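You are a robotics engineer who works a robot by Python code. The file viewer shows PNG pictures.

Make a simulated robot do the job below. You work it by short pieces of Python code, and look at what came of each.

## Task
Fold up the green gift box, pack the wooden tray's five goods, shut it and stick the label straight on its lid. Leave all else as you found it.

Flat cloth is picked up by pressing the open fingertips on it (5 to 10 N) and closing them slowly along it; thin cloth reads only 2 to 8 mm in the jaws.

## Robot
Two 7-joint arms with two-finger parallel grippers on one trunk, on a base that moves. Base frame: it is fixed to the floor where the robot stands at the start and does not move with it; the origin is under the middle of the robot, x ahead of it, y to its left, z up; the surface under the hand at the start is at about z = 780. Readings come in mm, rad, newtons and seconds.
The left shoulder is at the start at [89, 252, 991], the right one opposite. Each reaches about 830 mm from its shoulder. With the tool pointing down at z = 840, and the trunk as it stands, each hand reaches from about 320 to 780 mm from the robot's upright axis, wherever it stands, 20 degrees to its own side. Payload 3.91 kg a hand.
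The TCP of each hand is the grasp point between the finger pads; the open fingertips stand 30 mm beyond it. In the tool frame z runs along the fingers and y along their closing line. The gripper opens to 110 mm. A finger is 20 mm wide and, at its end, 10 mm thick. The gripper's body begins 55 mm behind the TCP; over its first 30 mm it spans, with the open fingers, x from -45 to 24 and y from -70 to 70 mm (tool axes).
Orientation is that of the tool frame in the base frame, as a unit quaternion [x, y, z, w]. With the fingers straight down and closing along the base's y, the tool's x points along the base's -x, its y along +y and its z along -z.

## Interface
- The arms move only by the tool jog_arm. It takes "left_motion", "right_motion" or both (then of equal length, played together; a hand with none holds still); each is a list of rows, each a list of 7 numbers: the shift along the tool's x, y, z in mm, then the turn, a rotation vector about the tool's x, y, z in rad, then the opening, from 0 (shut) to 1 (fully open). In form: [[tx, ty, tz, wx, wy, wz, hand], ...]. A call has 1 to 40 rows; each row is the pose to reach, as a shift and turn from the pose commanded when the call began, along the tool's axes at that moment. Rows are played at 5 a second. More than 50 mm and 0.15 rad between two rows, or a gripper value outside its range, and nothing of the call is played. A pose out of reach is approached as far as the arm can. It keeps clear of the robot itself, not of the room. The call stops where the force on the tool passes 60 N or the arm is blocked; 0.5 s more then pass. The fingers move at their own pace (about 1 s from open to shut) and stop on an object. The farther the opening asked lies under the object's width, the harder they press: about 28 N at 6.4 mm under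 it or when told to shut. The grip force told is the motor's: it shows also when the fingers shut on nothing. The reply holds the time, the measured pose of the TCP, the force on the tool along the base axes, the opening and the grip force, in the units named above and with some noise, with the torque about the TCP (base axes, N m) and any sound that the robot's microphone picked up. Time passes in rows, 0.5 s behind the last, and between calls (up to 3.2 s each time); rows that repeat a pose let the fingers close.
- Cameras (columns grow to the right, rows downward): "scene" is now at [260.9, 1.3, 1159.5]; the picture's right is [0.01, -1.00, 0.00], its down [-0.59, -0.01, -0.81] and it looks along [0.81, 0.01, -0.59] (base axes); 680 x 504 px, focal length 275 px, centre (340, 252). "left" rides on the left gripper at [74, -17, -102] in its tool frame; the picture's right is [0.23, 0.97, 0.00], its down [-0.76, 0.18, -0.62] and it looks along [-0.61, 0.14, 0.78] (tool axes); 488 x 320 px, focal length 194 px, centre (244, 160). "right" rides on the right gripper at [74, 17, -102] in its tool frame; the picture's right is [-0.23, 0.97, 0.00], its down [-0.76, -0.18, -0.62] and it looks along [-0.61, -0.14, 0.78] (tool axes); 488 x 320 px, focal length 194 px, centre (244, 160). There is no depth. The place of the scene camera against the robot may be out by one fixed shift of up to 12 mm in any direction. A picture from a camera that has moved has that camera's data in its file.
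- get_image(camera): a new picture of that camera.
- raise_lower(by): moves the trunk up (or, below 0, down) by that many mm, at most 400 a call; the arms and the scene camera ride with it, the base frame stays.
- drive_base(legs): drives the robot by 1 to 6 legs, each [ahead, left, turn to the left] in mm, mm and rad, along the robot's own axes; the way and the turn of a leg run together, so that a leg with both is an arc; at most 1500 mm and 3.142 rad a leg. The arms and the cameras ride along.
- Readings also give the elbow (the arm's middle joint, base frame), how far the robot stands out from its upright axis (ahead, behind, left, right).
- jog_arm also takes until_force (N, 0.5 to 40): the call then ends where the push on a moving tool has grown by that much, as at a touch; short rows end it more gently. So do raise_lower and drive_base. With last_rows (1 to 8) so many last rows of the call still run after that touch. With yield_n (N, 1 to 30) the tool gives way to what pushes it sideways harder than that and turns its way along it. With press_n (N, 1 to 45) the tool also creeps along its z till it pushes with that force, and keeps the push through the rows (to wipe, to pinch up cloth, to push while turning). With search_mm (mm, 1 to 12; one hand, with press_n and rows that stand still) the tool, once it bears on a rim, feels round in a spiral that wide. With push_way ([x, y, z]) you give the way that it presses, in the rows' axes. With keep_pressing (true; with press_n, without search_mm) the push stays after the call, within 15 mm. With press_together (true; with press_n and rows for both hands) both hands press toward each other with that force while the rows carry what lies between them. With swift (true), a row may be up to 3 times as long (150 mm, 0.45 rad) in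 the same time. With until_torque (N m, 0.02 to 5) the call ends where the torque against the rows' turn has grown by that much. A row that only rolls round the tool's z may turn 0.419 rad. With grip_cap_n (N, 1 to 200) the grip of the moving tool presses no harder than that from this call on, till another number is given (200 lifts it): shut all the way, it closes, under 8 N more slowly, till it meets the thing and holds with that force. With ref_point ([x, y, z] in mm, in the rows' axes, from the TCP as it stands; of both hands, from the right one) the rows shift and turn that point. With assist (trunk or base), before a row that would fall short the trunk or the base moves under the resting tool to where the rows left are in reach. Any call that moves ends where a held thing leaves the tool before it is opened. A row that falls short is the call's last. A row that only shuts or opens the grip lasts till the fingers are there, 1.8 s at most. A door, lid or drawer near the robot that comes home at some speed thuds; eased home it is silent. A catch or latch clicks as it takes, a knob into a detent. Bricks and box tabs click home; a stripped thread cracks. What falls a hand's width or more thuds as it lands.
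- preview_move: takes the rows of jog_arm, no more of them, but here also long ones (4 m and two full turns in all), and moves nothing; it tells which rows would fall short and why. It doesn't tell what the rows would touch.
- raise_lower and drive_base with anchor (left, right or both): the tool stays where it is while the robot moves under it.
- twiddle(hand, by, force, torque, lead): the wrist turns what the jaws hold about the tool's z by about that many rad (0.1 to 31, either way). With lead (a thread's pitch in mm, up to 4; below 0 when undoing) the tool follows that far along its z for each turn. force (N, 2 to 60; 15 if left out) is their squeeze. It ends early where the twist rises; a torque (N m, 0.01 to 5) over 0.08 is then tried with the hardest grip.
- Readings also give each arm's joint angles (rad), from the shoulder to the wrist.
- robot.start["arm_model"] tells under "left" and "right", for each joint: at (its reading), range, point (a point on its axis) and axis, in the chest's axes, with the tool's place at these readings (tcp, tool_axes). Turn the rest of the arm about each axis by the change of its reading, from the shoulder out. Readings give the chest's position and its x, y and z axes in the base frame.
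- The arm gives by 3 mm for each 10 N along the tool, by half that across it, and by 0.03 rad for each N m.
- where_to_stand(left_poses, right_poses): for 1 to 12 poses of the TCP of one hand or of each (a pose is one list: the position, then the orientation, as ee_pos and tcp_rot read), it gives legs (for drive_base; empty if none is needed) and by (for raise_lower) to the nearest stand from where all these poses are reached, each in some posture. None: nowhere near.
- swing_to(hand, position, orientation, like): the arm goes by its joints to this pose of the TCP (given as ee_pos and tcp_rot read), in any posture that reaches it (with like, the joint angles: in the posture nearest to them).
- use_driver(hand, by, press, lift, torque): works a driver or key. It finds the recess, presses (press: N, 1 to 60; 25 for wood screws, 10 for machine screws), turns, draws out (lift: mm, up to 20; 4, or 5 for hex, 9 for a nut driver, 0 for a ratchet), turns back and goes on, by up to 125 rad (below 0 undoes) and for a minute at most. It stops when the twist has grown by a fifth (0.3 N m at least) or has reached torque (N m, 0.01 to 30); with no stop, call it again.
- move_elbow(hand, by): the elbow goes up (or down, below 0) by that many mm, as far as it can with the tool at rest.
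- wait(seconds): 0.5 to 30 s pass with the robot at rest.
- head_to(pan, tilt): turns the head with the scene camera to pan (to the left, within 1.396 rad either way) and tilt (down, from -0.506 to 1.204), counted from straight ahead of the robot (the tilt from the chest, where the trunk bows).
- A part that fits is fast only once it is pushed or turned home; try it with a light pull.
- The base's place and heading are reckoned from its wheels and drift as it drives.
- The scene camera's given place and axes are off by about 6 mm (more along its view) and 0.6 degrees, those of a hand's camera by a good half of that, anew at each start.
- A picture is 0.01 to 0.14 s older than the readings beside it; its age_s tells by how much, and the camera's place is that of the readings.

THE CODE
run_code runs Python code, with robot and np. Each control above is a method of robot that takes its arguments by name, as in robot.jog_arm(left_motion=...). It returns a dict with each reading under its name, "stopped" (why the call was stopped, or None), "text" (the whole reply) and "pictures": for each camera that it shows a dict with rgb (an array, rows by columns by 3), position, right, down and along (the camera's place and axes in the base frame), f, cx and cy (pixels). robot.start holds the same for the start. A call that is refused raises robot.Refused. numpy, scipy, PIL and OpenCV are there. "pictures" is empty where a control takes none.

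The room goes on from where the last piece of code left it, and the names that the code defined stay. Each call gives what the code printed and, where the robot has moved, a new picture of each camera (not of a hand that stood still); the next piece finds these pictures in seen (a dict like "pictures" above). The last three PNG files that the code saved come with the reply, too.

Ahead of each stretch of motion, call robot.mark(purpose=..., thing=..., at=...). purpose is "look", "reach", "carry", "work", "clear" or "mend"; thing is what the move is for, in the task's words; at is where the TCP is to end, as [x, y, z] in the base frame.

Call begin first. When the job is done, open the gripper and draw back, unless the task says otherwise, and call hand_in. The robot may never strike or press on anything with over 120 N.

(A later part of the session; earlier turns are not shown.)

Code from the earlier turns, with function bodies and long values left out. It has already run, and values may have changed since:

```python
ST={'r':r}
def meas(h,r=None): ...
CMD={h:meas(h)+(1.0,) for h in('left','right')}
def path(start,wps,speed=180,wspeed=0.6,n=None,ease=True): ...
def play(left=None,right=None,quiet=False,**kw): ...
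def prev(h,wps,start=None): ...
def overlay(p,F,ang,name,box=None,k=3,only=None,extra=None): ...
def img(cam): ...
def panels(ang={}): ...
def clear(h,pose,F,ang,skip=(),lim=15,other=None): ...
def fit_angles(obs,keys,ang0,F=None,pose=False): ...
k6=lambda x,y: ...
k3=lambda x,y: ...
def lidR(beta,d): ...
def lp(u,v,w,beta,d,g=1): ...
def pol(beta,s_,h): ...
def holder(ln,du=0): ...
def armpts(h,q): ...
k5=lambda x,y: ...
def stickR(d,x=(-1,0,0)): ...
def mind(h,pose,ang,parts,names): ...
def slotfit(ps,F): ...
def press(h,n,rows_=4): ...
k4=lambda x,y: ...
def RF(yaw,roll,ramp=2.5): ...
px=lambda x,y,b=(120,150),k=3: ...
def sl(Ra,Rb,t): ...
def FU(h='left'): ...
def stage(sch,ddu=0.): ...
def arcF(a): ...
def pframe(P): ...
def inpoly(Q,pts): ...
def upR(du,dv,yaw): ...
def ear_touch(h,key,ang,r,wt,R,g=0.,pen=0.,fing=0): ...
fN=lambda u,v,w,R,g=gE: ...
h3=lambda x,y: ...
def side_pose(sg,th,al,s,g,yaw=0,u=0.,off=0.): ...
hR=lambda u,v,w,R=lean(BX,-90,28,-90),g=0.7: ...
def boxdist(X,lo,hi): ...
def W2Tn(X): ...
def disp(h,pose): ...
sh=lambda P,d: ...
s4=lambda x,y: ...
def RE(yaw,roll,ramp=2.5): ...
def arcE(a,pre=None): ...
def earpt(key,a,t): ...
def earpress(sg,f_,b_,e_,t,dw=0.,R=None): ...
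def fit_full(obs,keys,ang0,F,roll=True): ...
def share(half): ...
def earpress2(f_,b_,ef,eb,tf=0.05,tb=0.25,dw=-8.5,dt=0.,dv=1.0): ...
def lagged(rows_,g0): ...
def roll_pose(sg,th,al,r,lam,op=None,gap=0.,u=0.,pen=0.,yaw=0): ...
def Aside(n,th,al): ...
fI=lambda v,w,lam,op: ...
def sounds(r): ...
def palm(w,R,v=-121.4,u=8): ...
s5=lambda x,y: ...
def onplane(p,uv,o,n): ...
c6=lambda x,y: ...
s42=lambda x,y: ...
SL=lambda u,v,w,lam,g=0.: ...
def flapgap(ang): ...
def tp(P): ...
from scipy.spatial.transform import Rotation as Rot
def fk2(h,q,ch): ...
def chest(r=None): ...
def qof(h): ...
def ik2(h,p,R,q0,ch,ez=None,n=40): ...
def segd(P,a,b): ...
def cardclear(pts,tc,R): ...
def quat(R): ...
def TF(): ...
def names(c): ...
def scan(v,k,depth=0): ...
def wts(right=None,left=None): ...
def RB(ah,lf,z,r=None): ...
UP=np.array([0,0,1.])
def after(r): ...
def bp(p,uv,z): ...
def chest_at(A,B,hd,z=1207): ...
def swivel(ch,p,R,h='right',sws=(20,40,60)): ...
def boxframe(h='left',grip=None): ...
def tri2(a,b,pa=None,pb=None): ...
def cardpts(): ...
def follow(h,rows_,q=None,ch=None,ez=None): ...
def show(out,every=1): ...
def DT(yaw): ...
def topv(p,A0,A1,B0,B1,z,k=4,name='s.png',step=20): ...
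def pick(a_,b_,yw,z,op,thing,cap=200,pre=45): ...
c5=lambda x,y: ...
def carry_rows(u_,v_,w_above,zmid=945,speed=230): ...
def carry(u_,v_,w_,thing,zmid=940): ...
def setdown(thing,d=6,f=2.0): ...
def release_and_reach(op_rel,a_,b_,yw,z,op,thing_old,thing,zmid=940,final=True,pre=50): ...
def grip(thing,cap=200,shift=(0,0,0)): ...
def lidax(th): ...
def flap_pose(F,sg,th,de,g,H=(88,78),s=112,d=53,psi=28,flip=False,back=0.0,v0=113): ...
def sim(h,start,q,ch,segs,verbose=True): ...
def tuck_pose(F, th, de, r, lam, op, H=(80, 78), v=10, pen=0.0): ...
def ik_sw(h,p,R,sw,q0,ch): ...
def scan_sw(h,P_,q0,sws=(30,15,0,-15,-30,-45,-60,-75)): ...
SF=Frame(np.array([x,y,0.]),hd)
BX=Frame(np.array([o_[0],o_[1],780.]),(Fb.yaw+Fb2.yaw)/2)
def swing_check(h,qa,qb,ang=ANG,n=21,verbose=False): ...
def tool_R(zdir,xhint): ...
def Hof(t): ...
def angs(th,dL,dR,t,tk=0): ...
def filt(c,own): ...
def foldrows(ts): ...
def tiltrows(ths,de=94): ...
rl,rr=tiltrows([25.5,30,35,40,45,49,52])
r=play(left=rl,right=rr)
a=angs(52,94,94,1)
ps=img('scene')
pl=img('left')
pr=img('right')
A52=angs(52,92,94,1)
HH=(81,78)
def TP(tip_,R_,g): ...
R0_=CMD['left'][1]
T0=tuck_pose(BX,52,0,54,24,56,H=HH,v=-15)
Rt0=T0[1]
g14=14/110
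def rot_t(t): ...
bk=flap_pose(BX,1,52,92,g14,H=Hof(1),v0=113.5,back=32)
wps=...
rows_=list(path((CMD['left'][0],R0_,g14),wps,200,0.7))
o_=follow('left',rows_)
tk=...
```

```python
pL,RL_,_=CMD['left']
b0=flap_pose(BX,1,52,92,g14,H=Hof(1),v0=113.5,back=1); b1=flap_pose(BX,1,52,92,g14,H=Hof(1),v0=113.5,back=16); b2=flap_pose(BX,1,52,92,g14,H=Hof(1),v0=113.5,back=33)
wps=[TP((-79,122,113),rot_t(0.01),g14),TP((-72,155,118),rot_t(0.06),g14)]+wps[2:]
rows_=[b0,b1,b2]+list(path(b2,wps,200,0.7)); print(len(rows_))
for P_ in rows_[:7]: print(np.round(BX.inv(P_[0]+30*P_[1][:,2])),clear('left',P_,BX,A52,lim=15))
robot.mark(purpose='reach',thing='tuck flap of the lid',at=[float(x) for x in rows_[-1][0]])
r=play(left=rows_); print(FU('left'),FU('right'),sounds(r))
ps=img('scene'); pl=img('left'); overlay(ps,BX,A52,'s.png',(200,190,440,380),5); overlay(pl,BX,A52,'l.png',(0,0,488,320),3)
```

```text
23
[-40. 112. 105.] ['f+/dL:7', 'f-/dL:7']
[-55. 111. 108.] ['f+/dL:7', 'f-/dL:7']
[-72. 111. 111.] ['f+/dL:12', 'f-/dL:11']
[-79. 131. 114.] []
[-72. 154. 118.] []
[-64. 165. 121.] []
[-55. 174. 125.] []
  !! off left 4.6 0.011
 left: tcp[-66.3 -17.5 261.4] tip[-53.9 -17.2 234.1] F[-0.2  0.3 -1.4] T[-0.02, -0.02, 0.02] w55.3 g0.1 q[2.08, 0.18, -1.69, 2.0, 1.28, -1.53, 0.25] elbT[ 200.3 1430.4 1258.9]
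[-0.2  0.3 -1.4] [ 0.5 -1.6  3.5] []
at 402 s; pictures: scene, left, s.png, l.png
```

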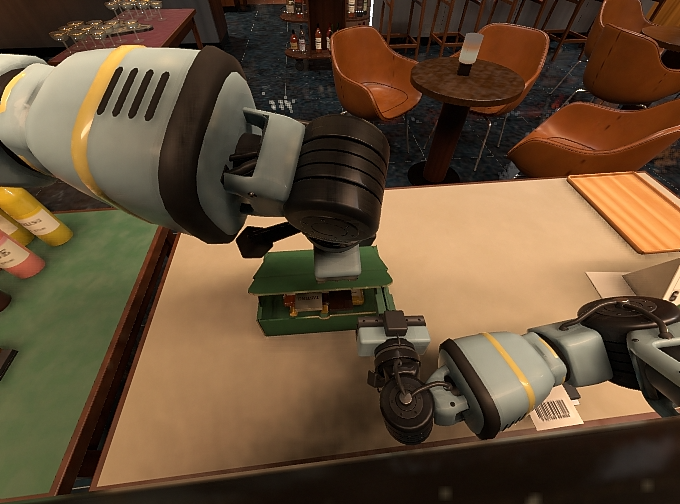

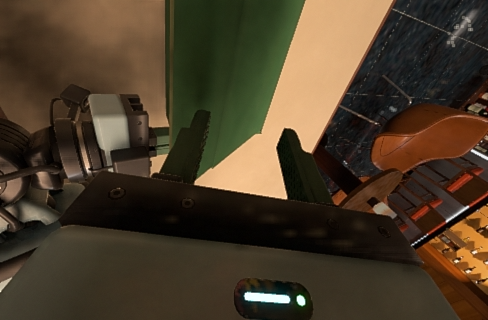

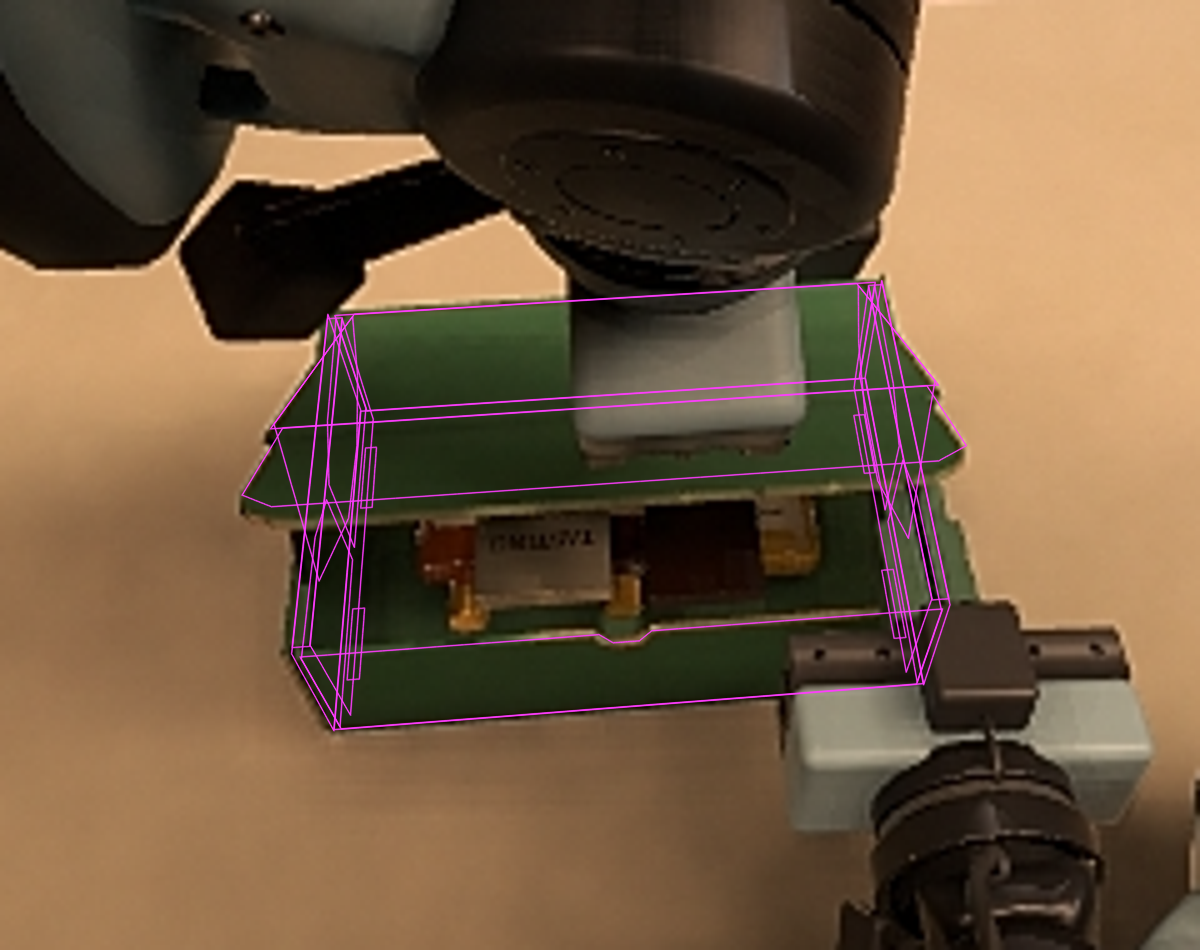

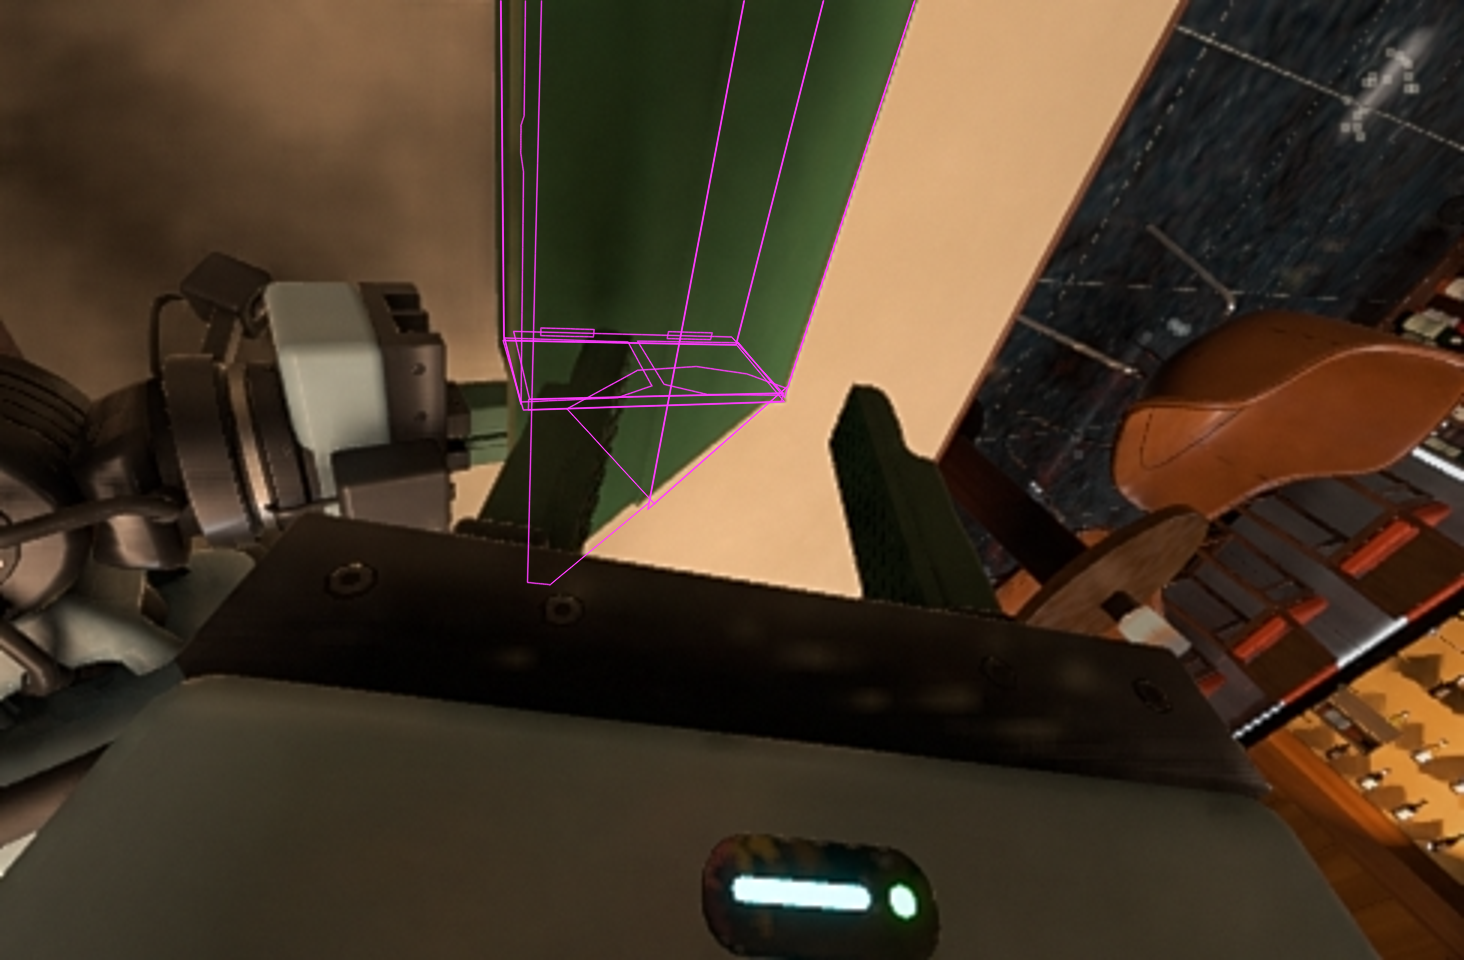

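```python
s5=lambda x,y:(200+x/5,190+y/5)
obs=[(ps,'tuck',3,s5(270,524)),(ps,'tuck',2,s5(938,477)),(ps,'lid',2,s5(270,440)),(ps,'lid',1,s5(937,388)),(ps,'f',7,s5(337,730)),(ps,'f',3,s5(645,643)),(ps,'f',4,s5(610,646)),(ps,'oL',1,s5(291,655)),(pl,'lid',1,h3(640,505))]
a3,F3=fit_full(obs,['lid','tuck'],A52,BX,roll=False)
overlay(ps,F3,a3,'s.png',(200,190,440,380),5)
def tuck_fit(F,th,de,r,lam,H=HH,v=-15,rear=0.0):
    # opening for which the rear finger's inner tip edge is `rear` mm above the lid
    best=None
    for op in np.arange(20,105,0.5):
        P_=tuck_pose(F,th,de,r,lam,op,H=H,v=v); c_=F.inv(P_[0]+P_[1]@np.array([0,op/2,30])); es,en=lidax(th)
        hgt=-(c_-np.array([H[0],v,H[1]]))@en-2.5; s_=(c_-np.array([H[0],v,H[1]]))@es
        if best is None or abs(hgt-rear)<best[0]: best=(abs(hgt-rear),op,round(s_),round(hgt,1))
    return best[1:]
for th_,de,r_,lam in [(53,78,52,32),(53,95,50,32),(54,107,48,32),(60,107,48,32),(66,107,46,32),(70,105,44,32),(74,102,40,32)]:
    et,_=lidax(th_+de); es,_=lidax(th_); print(th_,de,tuck_fit(BX,th_,de,r_,lam),'tuck tip',np.round(np.array([81,0,78])+158*es+72*et))
```

```text
{'lid': 53.0, 'tuck': 0.6} res [ 0.3  0.2  0.  -0.2 -0.3 -0.3 -0.1  0.8  0.4  0.2 -1.5 -0.3  0.3 -0.5 -0.4  0.2 -0.   0.6] shift [-1.5 -0. ] yaw 0.27 roll 0.0
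53 78 (np.float64(56.5), 151, np.float64(-0.1)) tuck tip [-100.    0.  126.]
53 95 (np.float64(56.5), 136, np.float64(0.2)) tuck tip [-83.   0. 112.]
54 107 (np.float64(53.0), 127, np.float64(0.0)) tuck tip [-70.   0. 103.]
60 107 (np.float64(55.5), 120, np.float64(-0.1)) tuck tip [-72.   0.  87.]
66 107 (np.float64(57.0), 115, np.float64(0.0)) tuck tip [-72.   0.  71.]
70 105 (np.float64(58.0), 113, np.float64(0.1)) tuck tip [-74.   0.  60.]
74 102 (np.float64(56.5), 114, np.float64(-0.2)) tuck tip [-76.   0.  50.]
at 402 s; pictures: s.png
```

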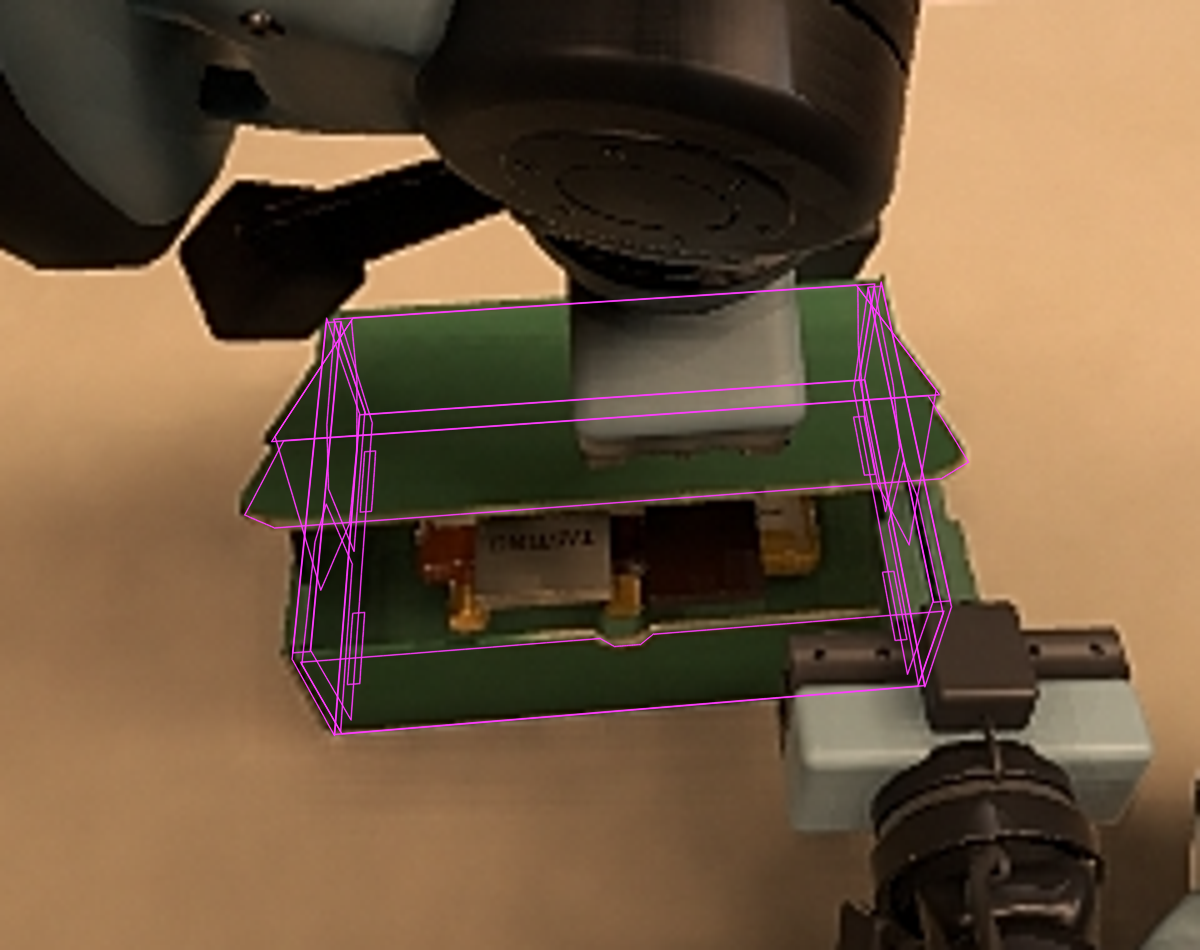

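```python
BX=F3; TH0=53
des=[-8,0,9,19,30,41,52,62,70,75]
rows_=[tuck_pose(BX,TH0,de,54-2*max(de,0)/75,24+8*max(de,0)/75,56+5*max(de,0)/75,H=HH,v=-17) for de in des]
print(np.round(BX.inv(CMD['left'][0])))
for de,P_ in zip(des,rows_): print(de,np.round(BX.inv(P_[0])),clear('left',P_,BX,angs(TH0,92,94,1,max(de,0)),lim=10))
rows_=rows_[1:] if BX.inv(rows_[0][0])[2]>BX.inv(CMD['left'][0])[2]-2 else rows_
robot.mark(purpose='work',thing='tuck flap of the lid',at=[float(x) for x in rows_[-1][0]])
r=play(left=rows_); print(FU('left'),FU('right'),sounds(r))
a=angs(TH0,92,94,1,75)
ps=img('scene'); pl=img('left'); overlay(ps,BX,a,'s.png',(200,190,440,380),5); overlay(pl,BX,a,'l.png',(60,0,400,220),4,only=['lid','tuck','f','dR','oR'])
```

```text
[-65. -17. 261.]
-8 [-64. -17. 254.] ['f-/tuck:6']
0 [-69. -17. 248.] ['f-/tuck:1']
9 [-74. -17. 242.] ['f-/tuck:1']
19 [-78. -17. 234.] ['f-/tuck:1']
30 [-81. -17. 224.] ['f-/tuck:0']
41 [-82. -17. 215.] ['f-/tuck:0']
52 [-81. -17. 205.] ['f-/tuck:1']
62 [-79. -17. 197.] ['f-/tuck:2']
70 [-80. -17. 188.] ['f+/lid:9', 'f+/tuck:9', 'f-/tuck:2']
75 [-78. -17. 185.] ['f+/lid:8', 'f+/tuck:10', 'f-/tuck:2']
 left: tcp[-78.3 -16.9 187.2] tip[-62.6 -17.  161.7] F[-0.4  0.5  3.7] T[0.04, 0.1, -0.03] w60.4 g0.1 q[1.98, 0.14, -1.86, 2.08, 0.98, -1.51, 0.46] elbT[ 206.6 1417.1 1218.1]
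[-0.4  0.5  3.7] [ 0.5 -1.4 -3.5] []
at 404 s; pictures: scene, left, s.png, l.png
```

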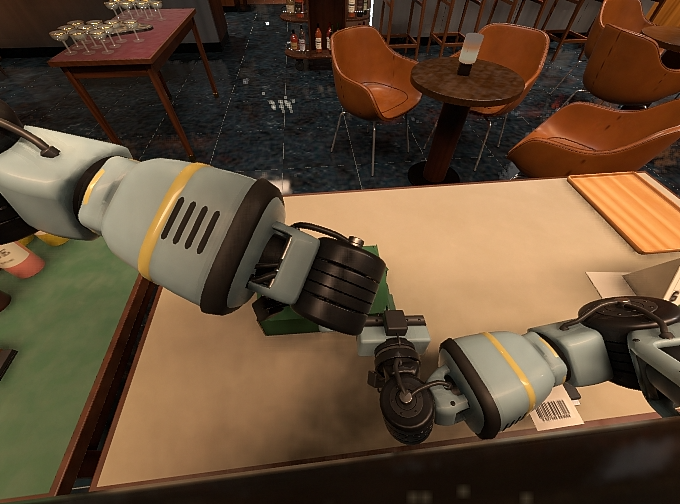

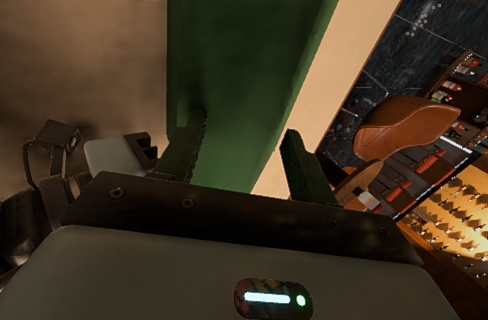

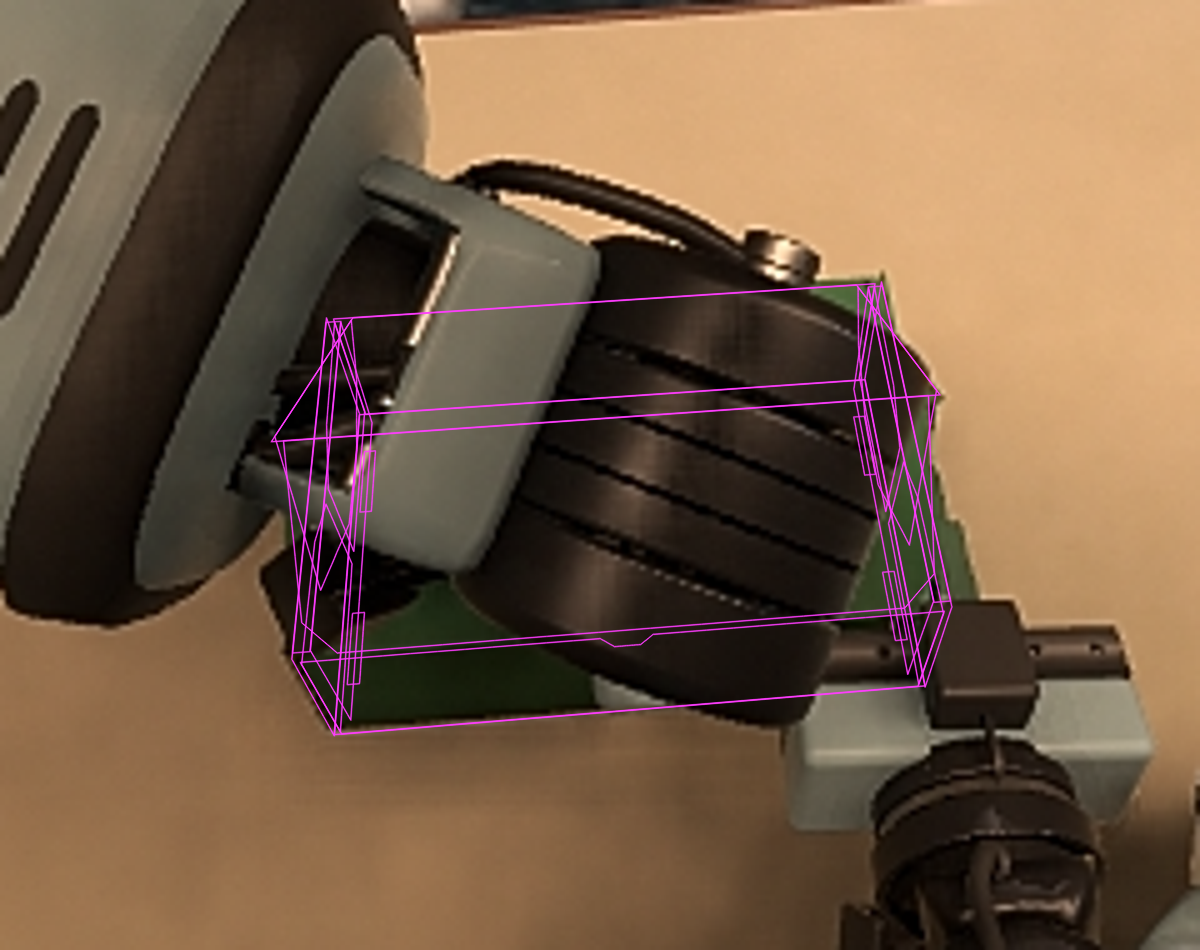

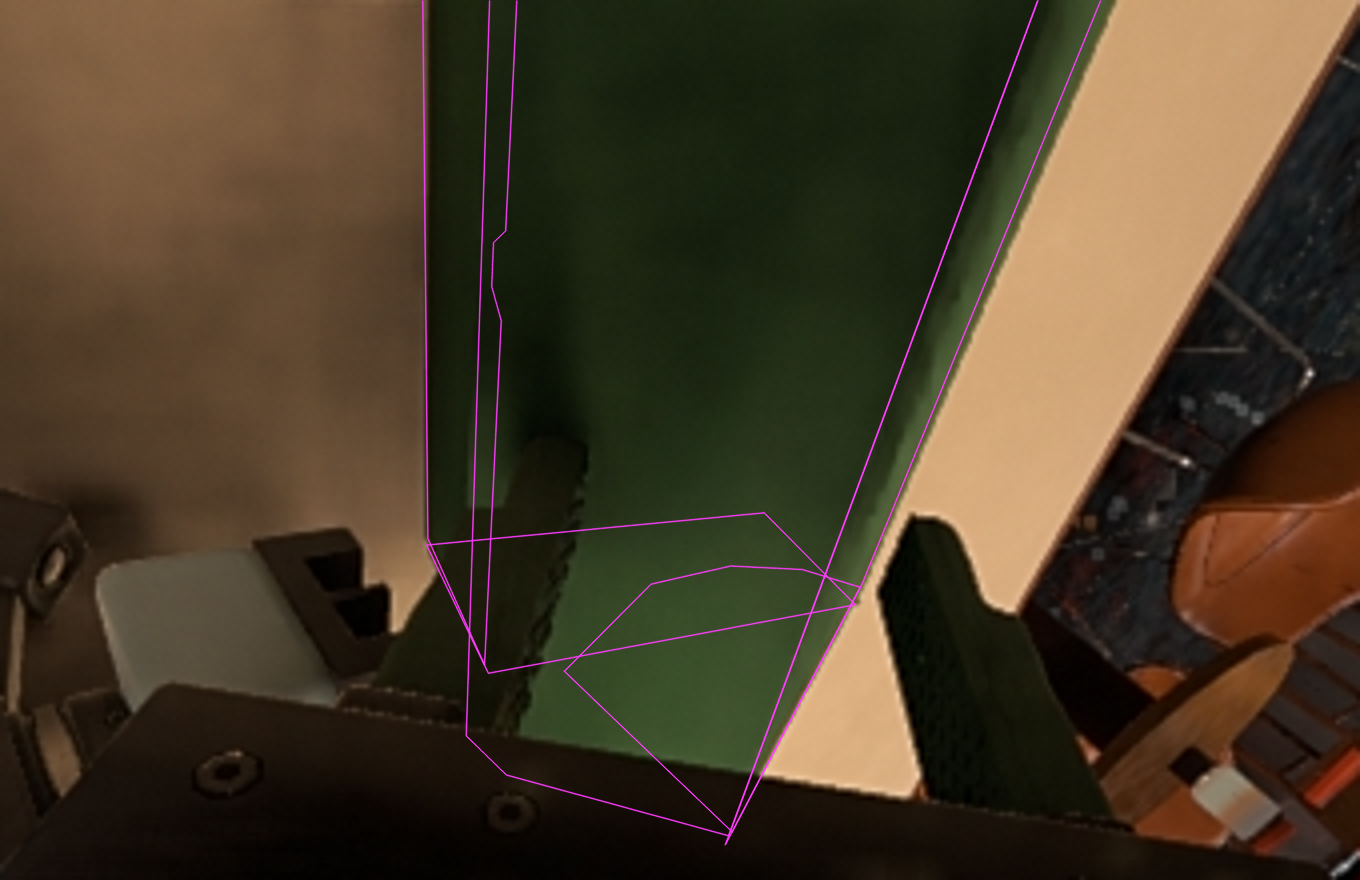

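```python
def rb(back,dz=0,dv=0):
    P_=flap_pose(BX,-1,52,92,g14,H=(82.5,78),v0=113.5,back=back); return (P_[0]-UP*dz+BX.d(0,dv,0),P_[1],g14)
print(np.round(BX.inv(CMD['right'][0]),1),np.round(BX.inv(rb(0)[0]),1))
rows_=[rb(1,1),rb(14,4),rb(30,7),rb(40,8,-8),rb(44,6,-35),rb(44,2,-62),rb(44,0,-75)]
for P_ in rows_: print(np.round(BX.inv(P_[0]+30*P_[1][:,2])),clear('right',P_,BX,angs(55,92,90,1,73),lim=15))
robot.mark(purpose='clear',thing='right dust flap of the lid',at=[float(x) for x in rows_[-1][0]])
prev('right',rows_)
r=play(right=rows_); print(FU('left'),FU('right'),sounds(r))
a=angs(TH0+1,92,91,1,73)
ps=img('scene'); pl=img('left'); pr=img('right'); overlay(ps,BX,a,'s.png',(200,190,440,380),5,only=['lid','tuck','f','oR','oL']); overlay(pl,BX,a,'l.png',(60,0,400,220),4,only=['lid','tuck','f','dR','oR']); overlay(pr,BX,a,'r.png',(200,0,488,220),5,only=['lid','tuck','f','dR','oR'])
```

```text
[ -67.8 -108.5  110.5] [ -67.9 -111.2  110.4]
[ -39. -112.  104.] ['f+/tuck:2', 'f-/tuck:12', 'body/tuck:11', 'f+/dR:8', 'f-/dR:5']
[ -52. -111.  104.] ['f+/tuck:2', 'f-/tuck:14', 'f+/dR:8', 'f-/dR:5']
[ -68. -111.  103.] ['f+/tuck:2', 'f-/oR:15', 'f-/sR:15', 'f-/iR:15', 'f+/dR:10', 'f-/dR:7']
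[ -78. -119.  104.] ['f+/tuck:4', 'f+/dR:14']
[ -82. -146.  107.] []
[ -82. -173.  111.] []
[ -82. -186.  113.] []
right every row is in reach
  !! off right 2.6 0.005
 right: tcp[-112.8 -186.3  116.2] tip[ -83.3 -186.7  110.8] F[0.9 0.8 0.3] T[-0.0, -0.05, 0.05] w13.8 g0.1 q[0.99, 0.85, -1.8, 2.33, -0.89, -1.65, 1.77] elbT[  16.9  666.1 1005.9]
[-2.3  0.5  1.5] [0.9 0.8 0.3] []
at 406 s; pictures: scene, right, s.png, l.png, r.png
```

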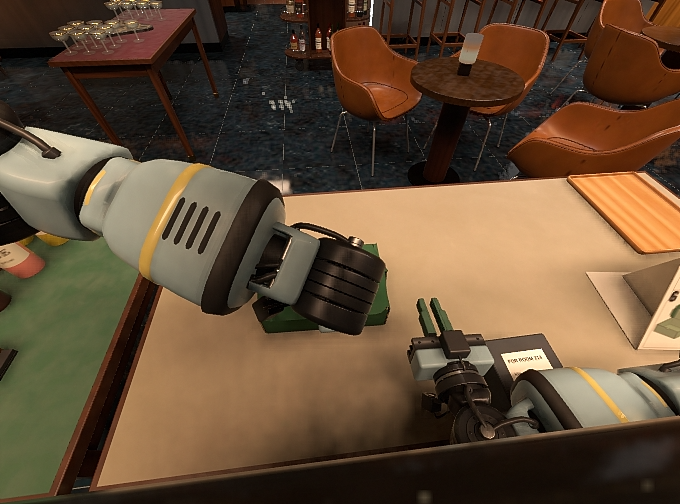

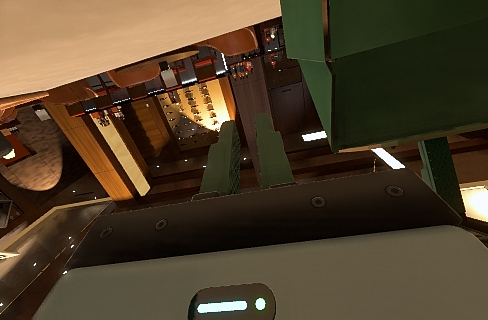

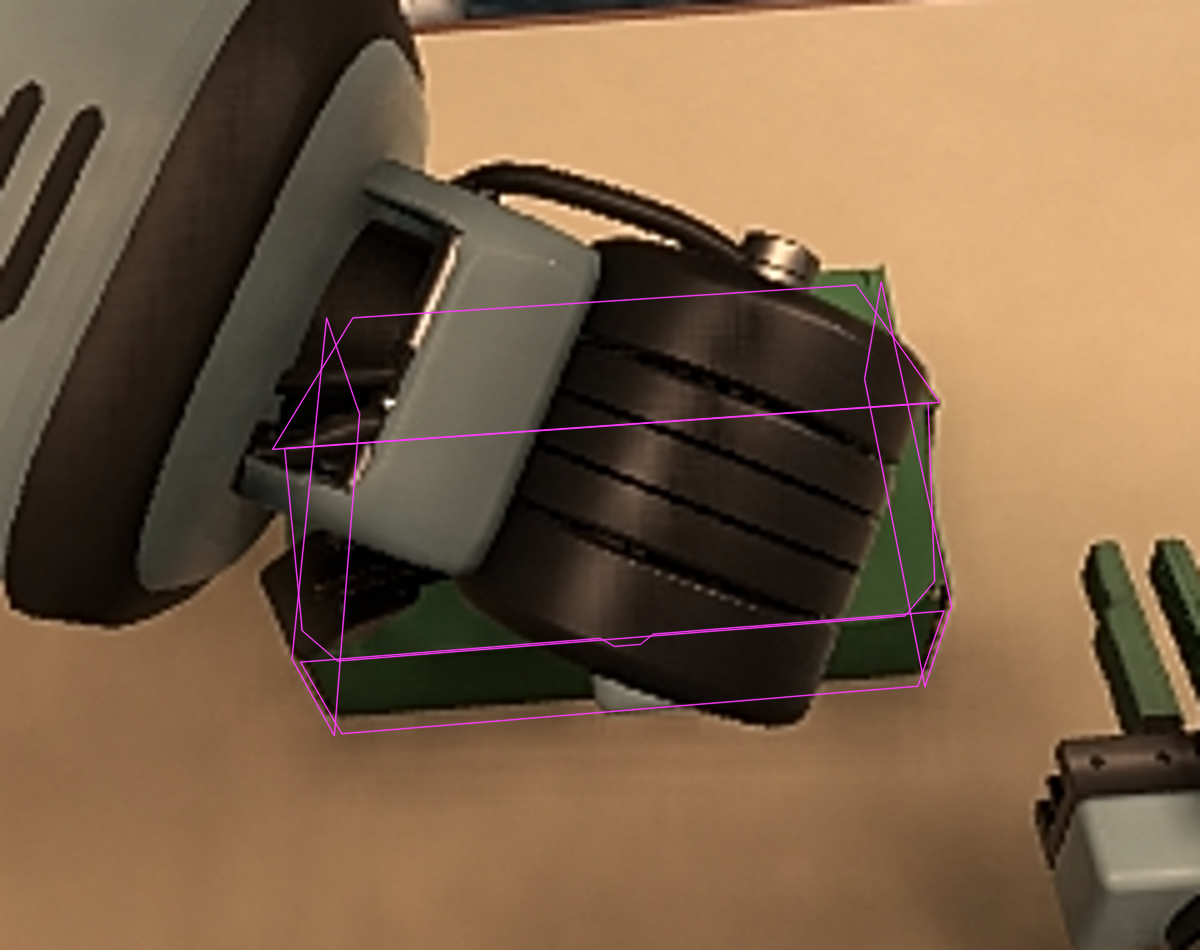

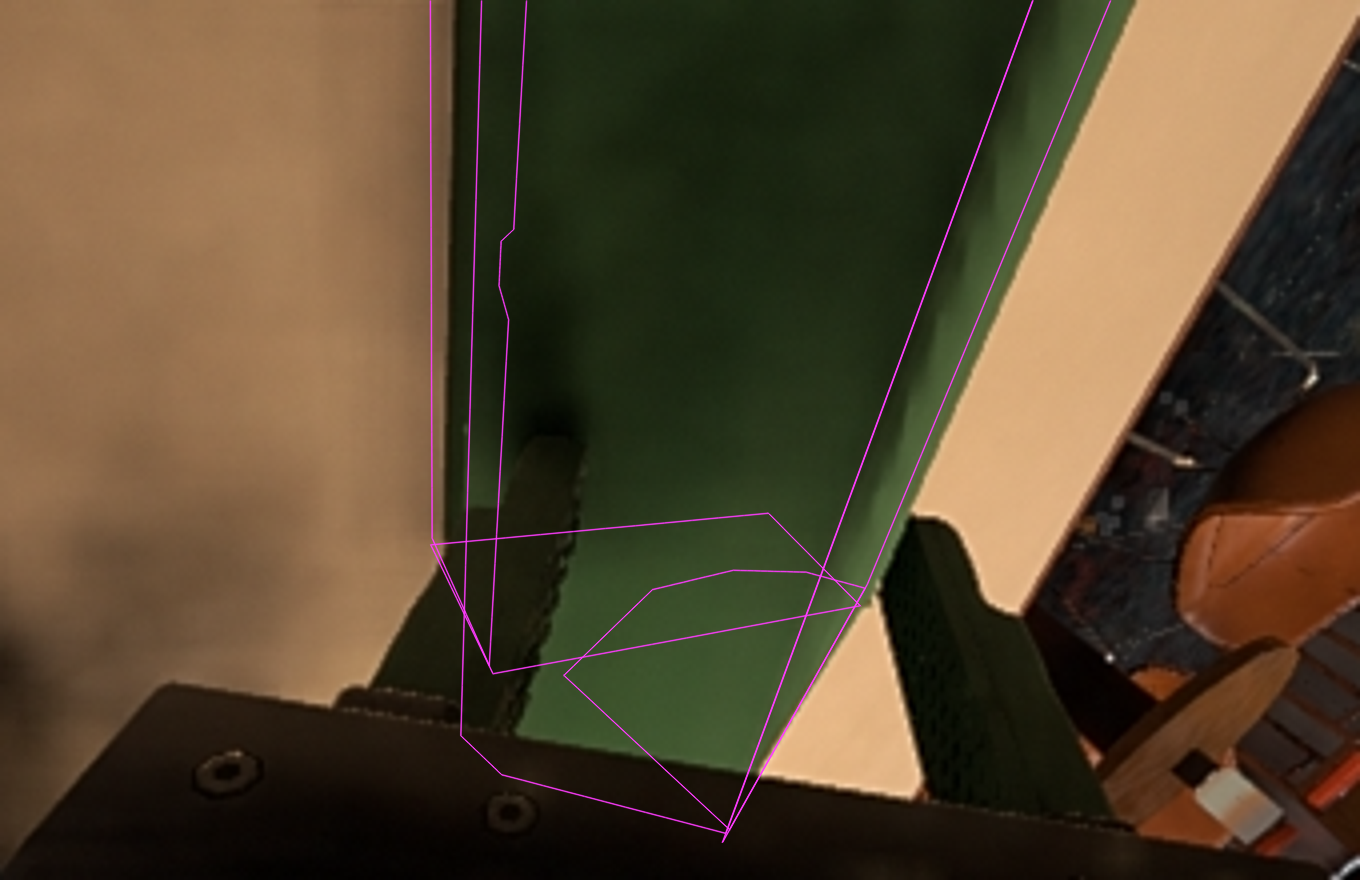

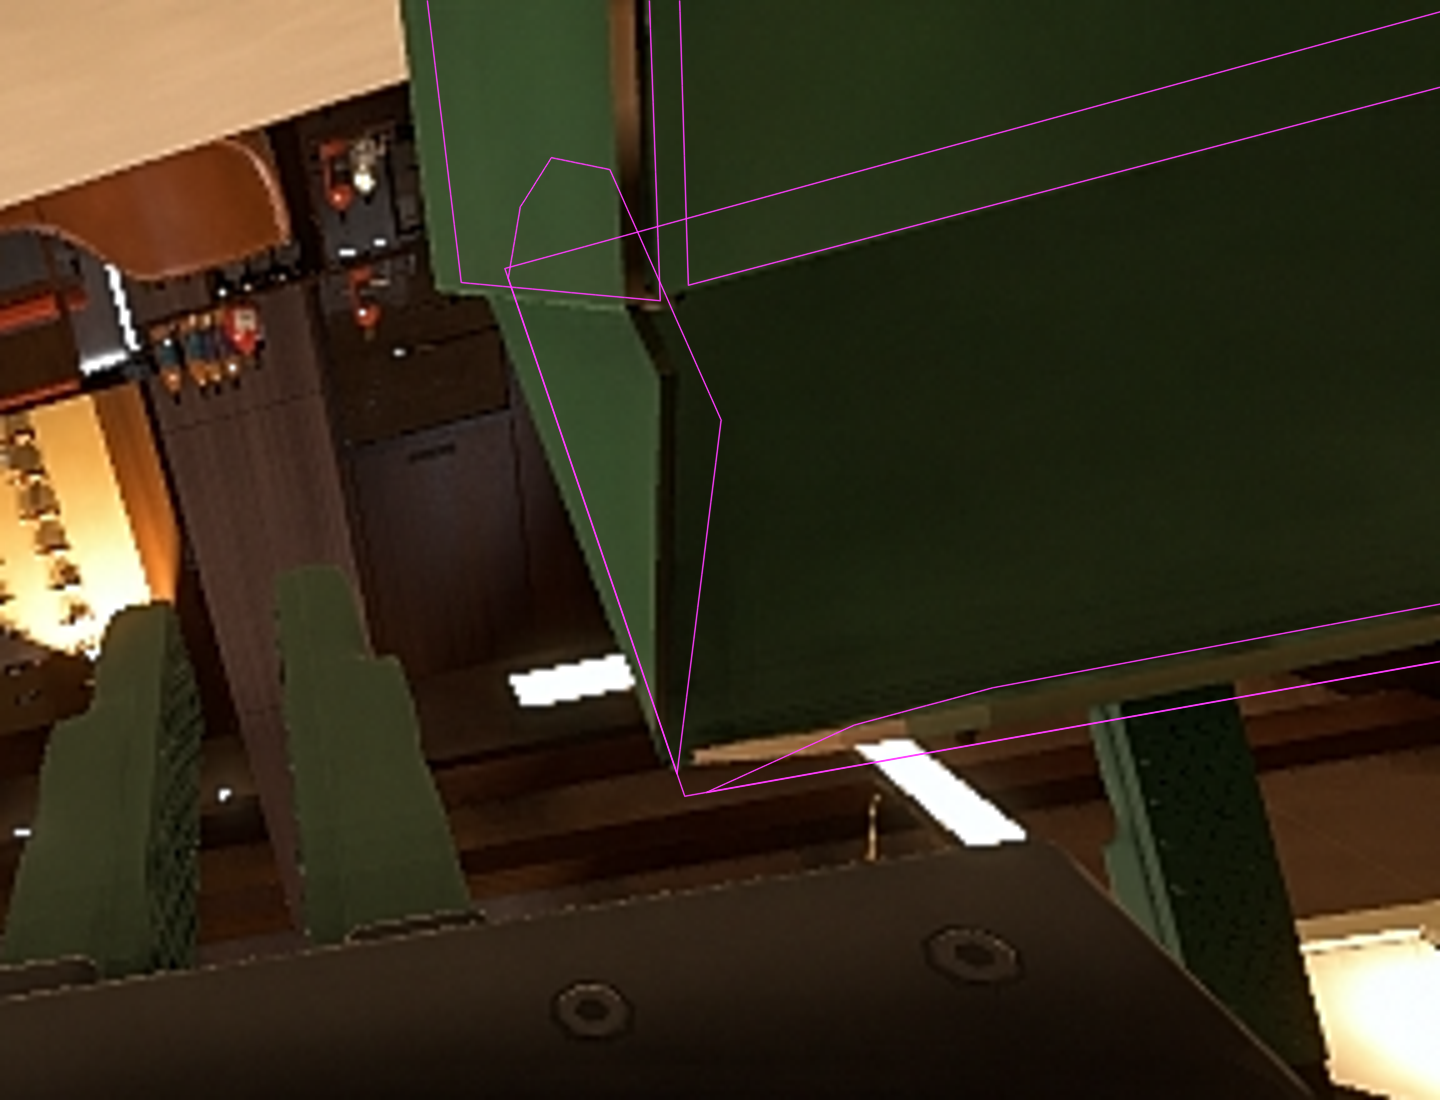

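```python
r5=lambda x,y:(200+x/5,y/5); l4=lambda x,y:(60+x/4,y/4)
obs=[(pr,'lid',1,r5(678,758)),(pr,'oR',1,r5(648,305)),(pr,'oR',2,r5(443,290)),(pr,'dR',4,r5(675,372)),(pr,'tuck',2,r5(985,712)),
(ps,'f',7,s5(342,712)),(ps,'f',0,s5(917,671)),(ps,'oR',2,s5(881,272)),(ps,'tuck',3,s5(345,662)),(ps,'tuck',2,s5(912,615)),(pl,'oR',2,l4(872,603)),(pl,'f',0,l4(450,545))]
a0=angs(55,90,89,1,72)
a3,F3=fit_full(obs,['lid','tuck','dR'],a0,BX,roll=False)
overlay(ps,F3,a3,'s.png',(200,190,440,380),5,only=['lid','tuck','f','oR','oL']); overlay(pl,F3,a3,'l.png',(60,0,400,220),4,only=['lid','tuck','f','dR','oR']); overlay(pr,F3,a3,'r.png',(200,0,488,220),5,only=['lid','tuck','f','dR','oR'])
pm,Rm_=meas('left'); w_=ST['r']['left_grip_width']
print('front finger edge',np.round(F3.inv(pm+Rm_@np.array([0,-w_/2,30])),1),'rear',np.round(F3.inv(pm+Rm_@np.array([0,w_/2,30])),1))
print(np.round(panels(a3)['tuck']),clear('left',(pm,Rm_,w_/110),F3,a3))
```

```text
{'lid': 56.6, 'tuck': 62.7, 'dR': 89.2} res [-2.2  0.8 -4.2 -1.1  0.9 -1.8 -0.  -0.1  0.4 -0.1  0.4  0.3 -0.3 -0.6 -0.2 -1.  -1.5 -0.2 -0.7  0.3 -1.1  0.4 -0.5 -1.9] shift [ 7.1 -1.8] yaw -0.13 roll 0.0
front finger edge [-97.7 -15.2 144.2] rear [-45.6 -14.9 175.9]
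[[ -52. -109.  165.]
 [-105. -107.  135.]
 [-115.  -96.  130.]
 [-115.   96.  130.]
 [-105.  107.  135.]
 [ -52.  109.  165.]] ['f+/lid:13', 'f+/tuck:13', 'f-/tuck:4']
at 406 s; pictures: s.png, l.png, r.png
```

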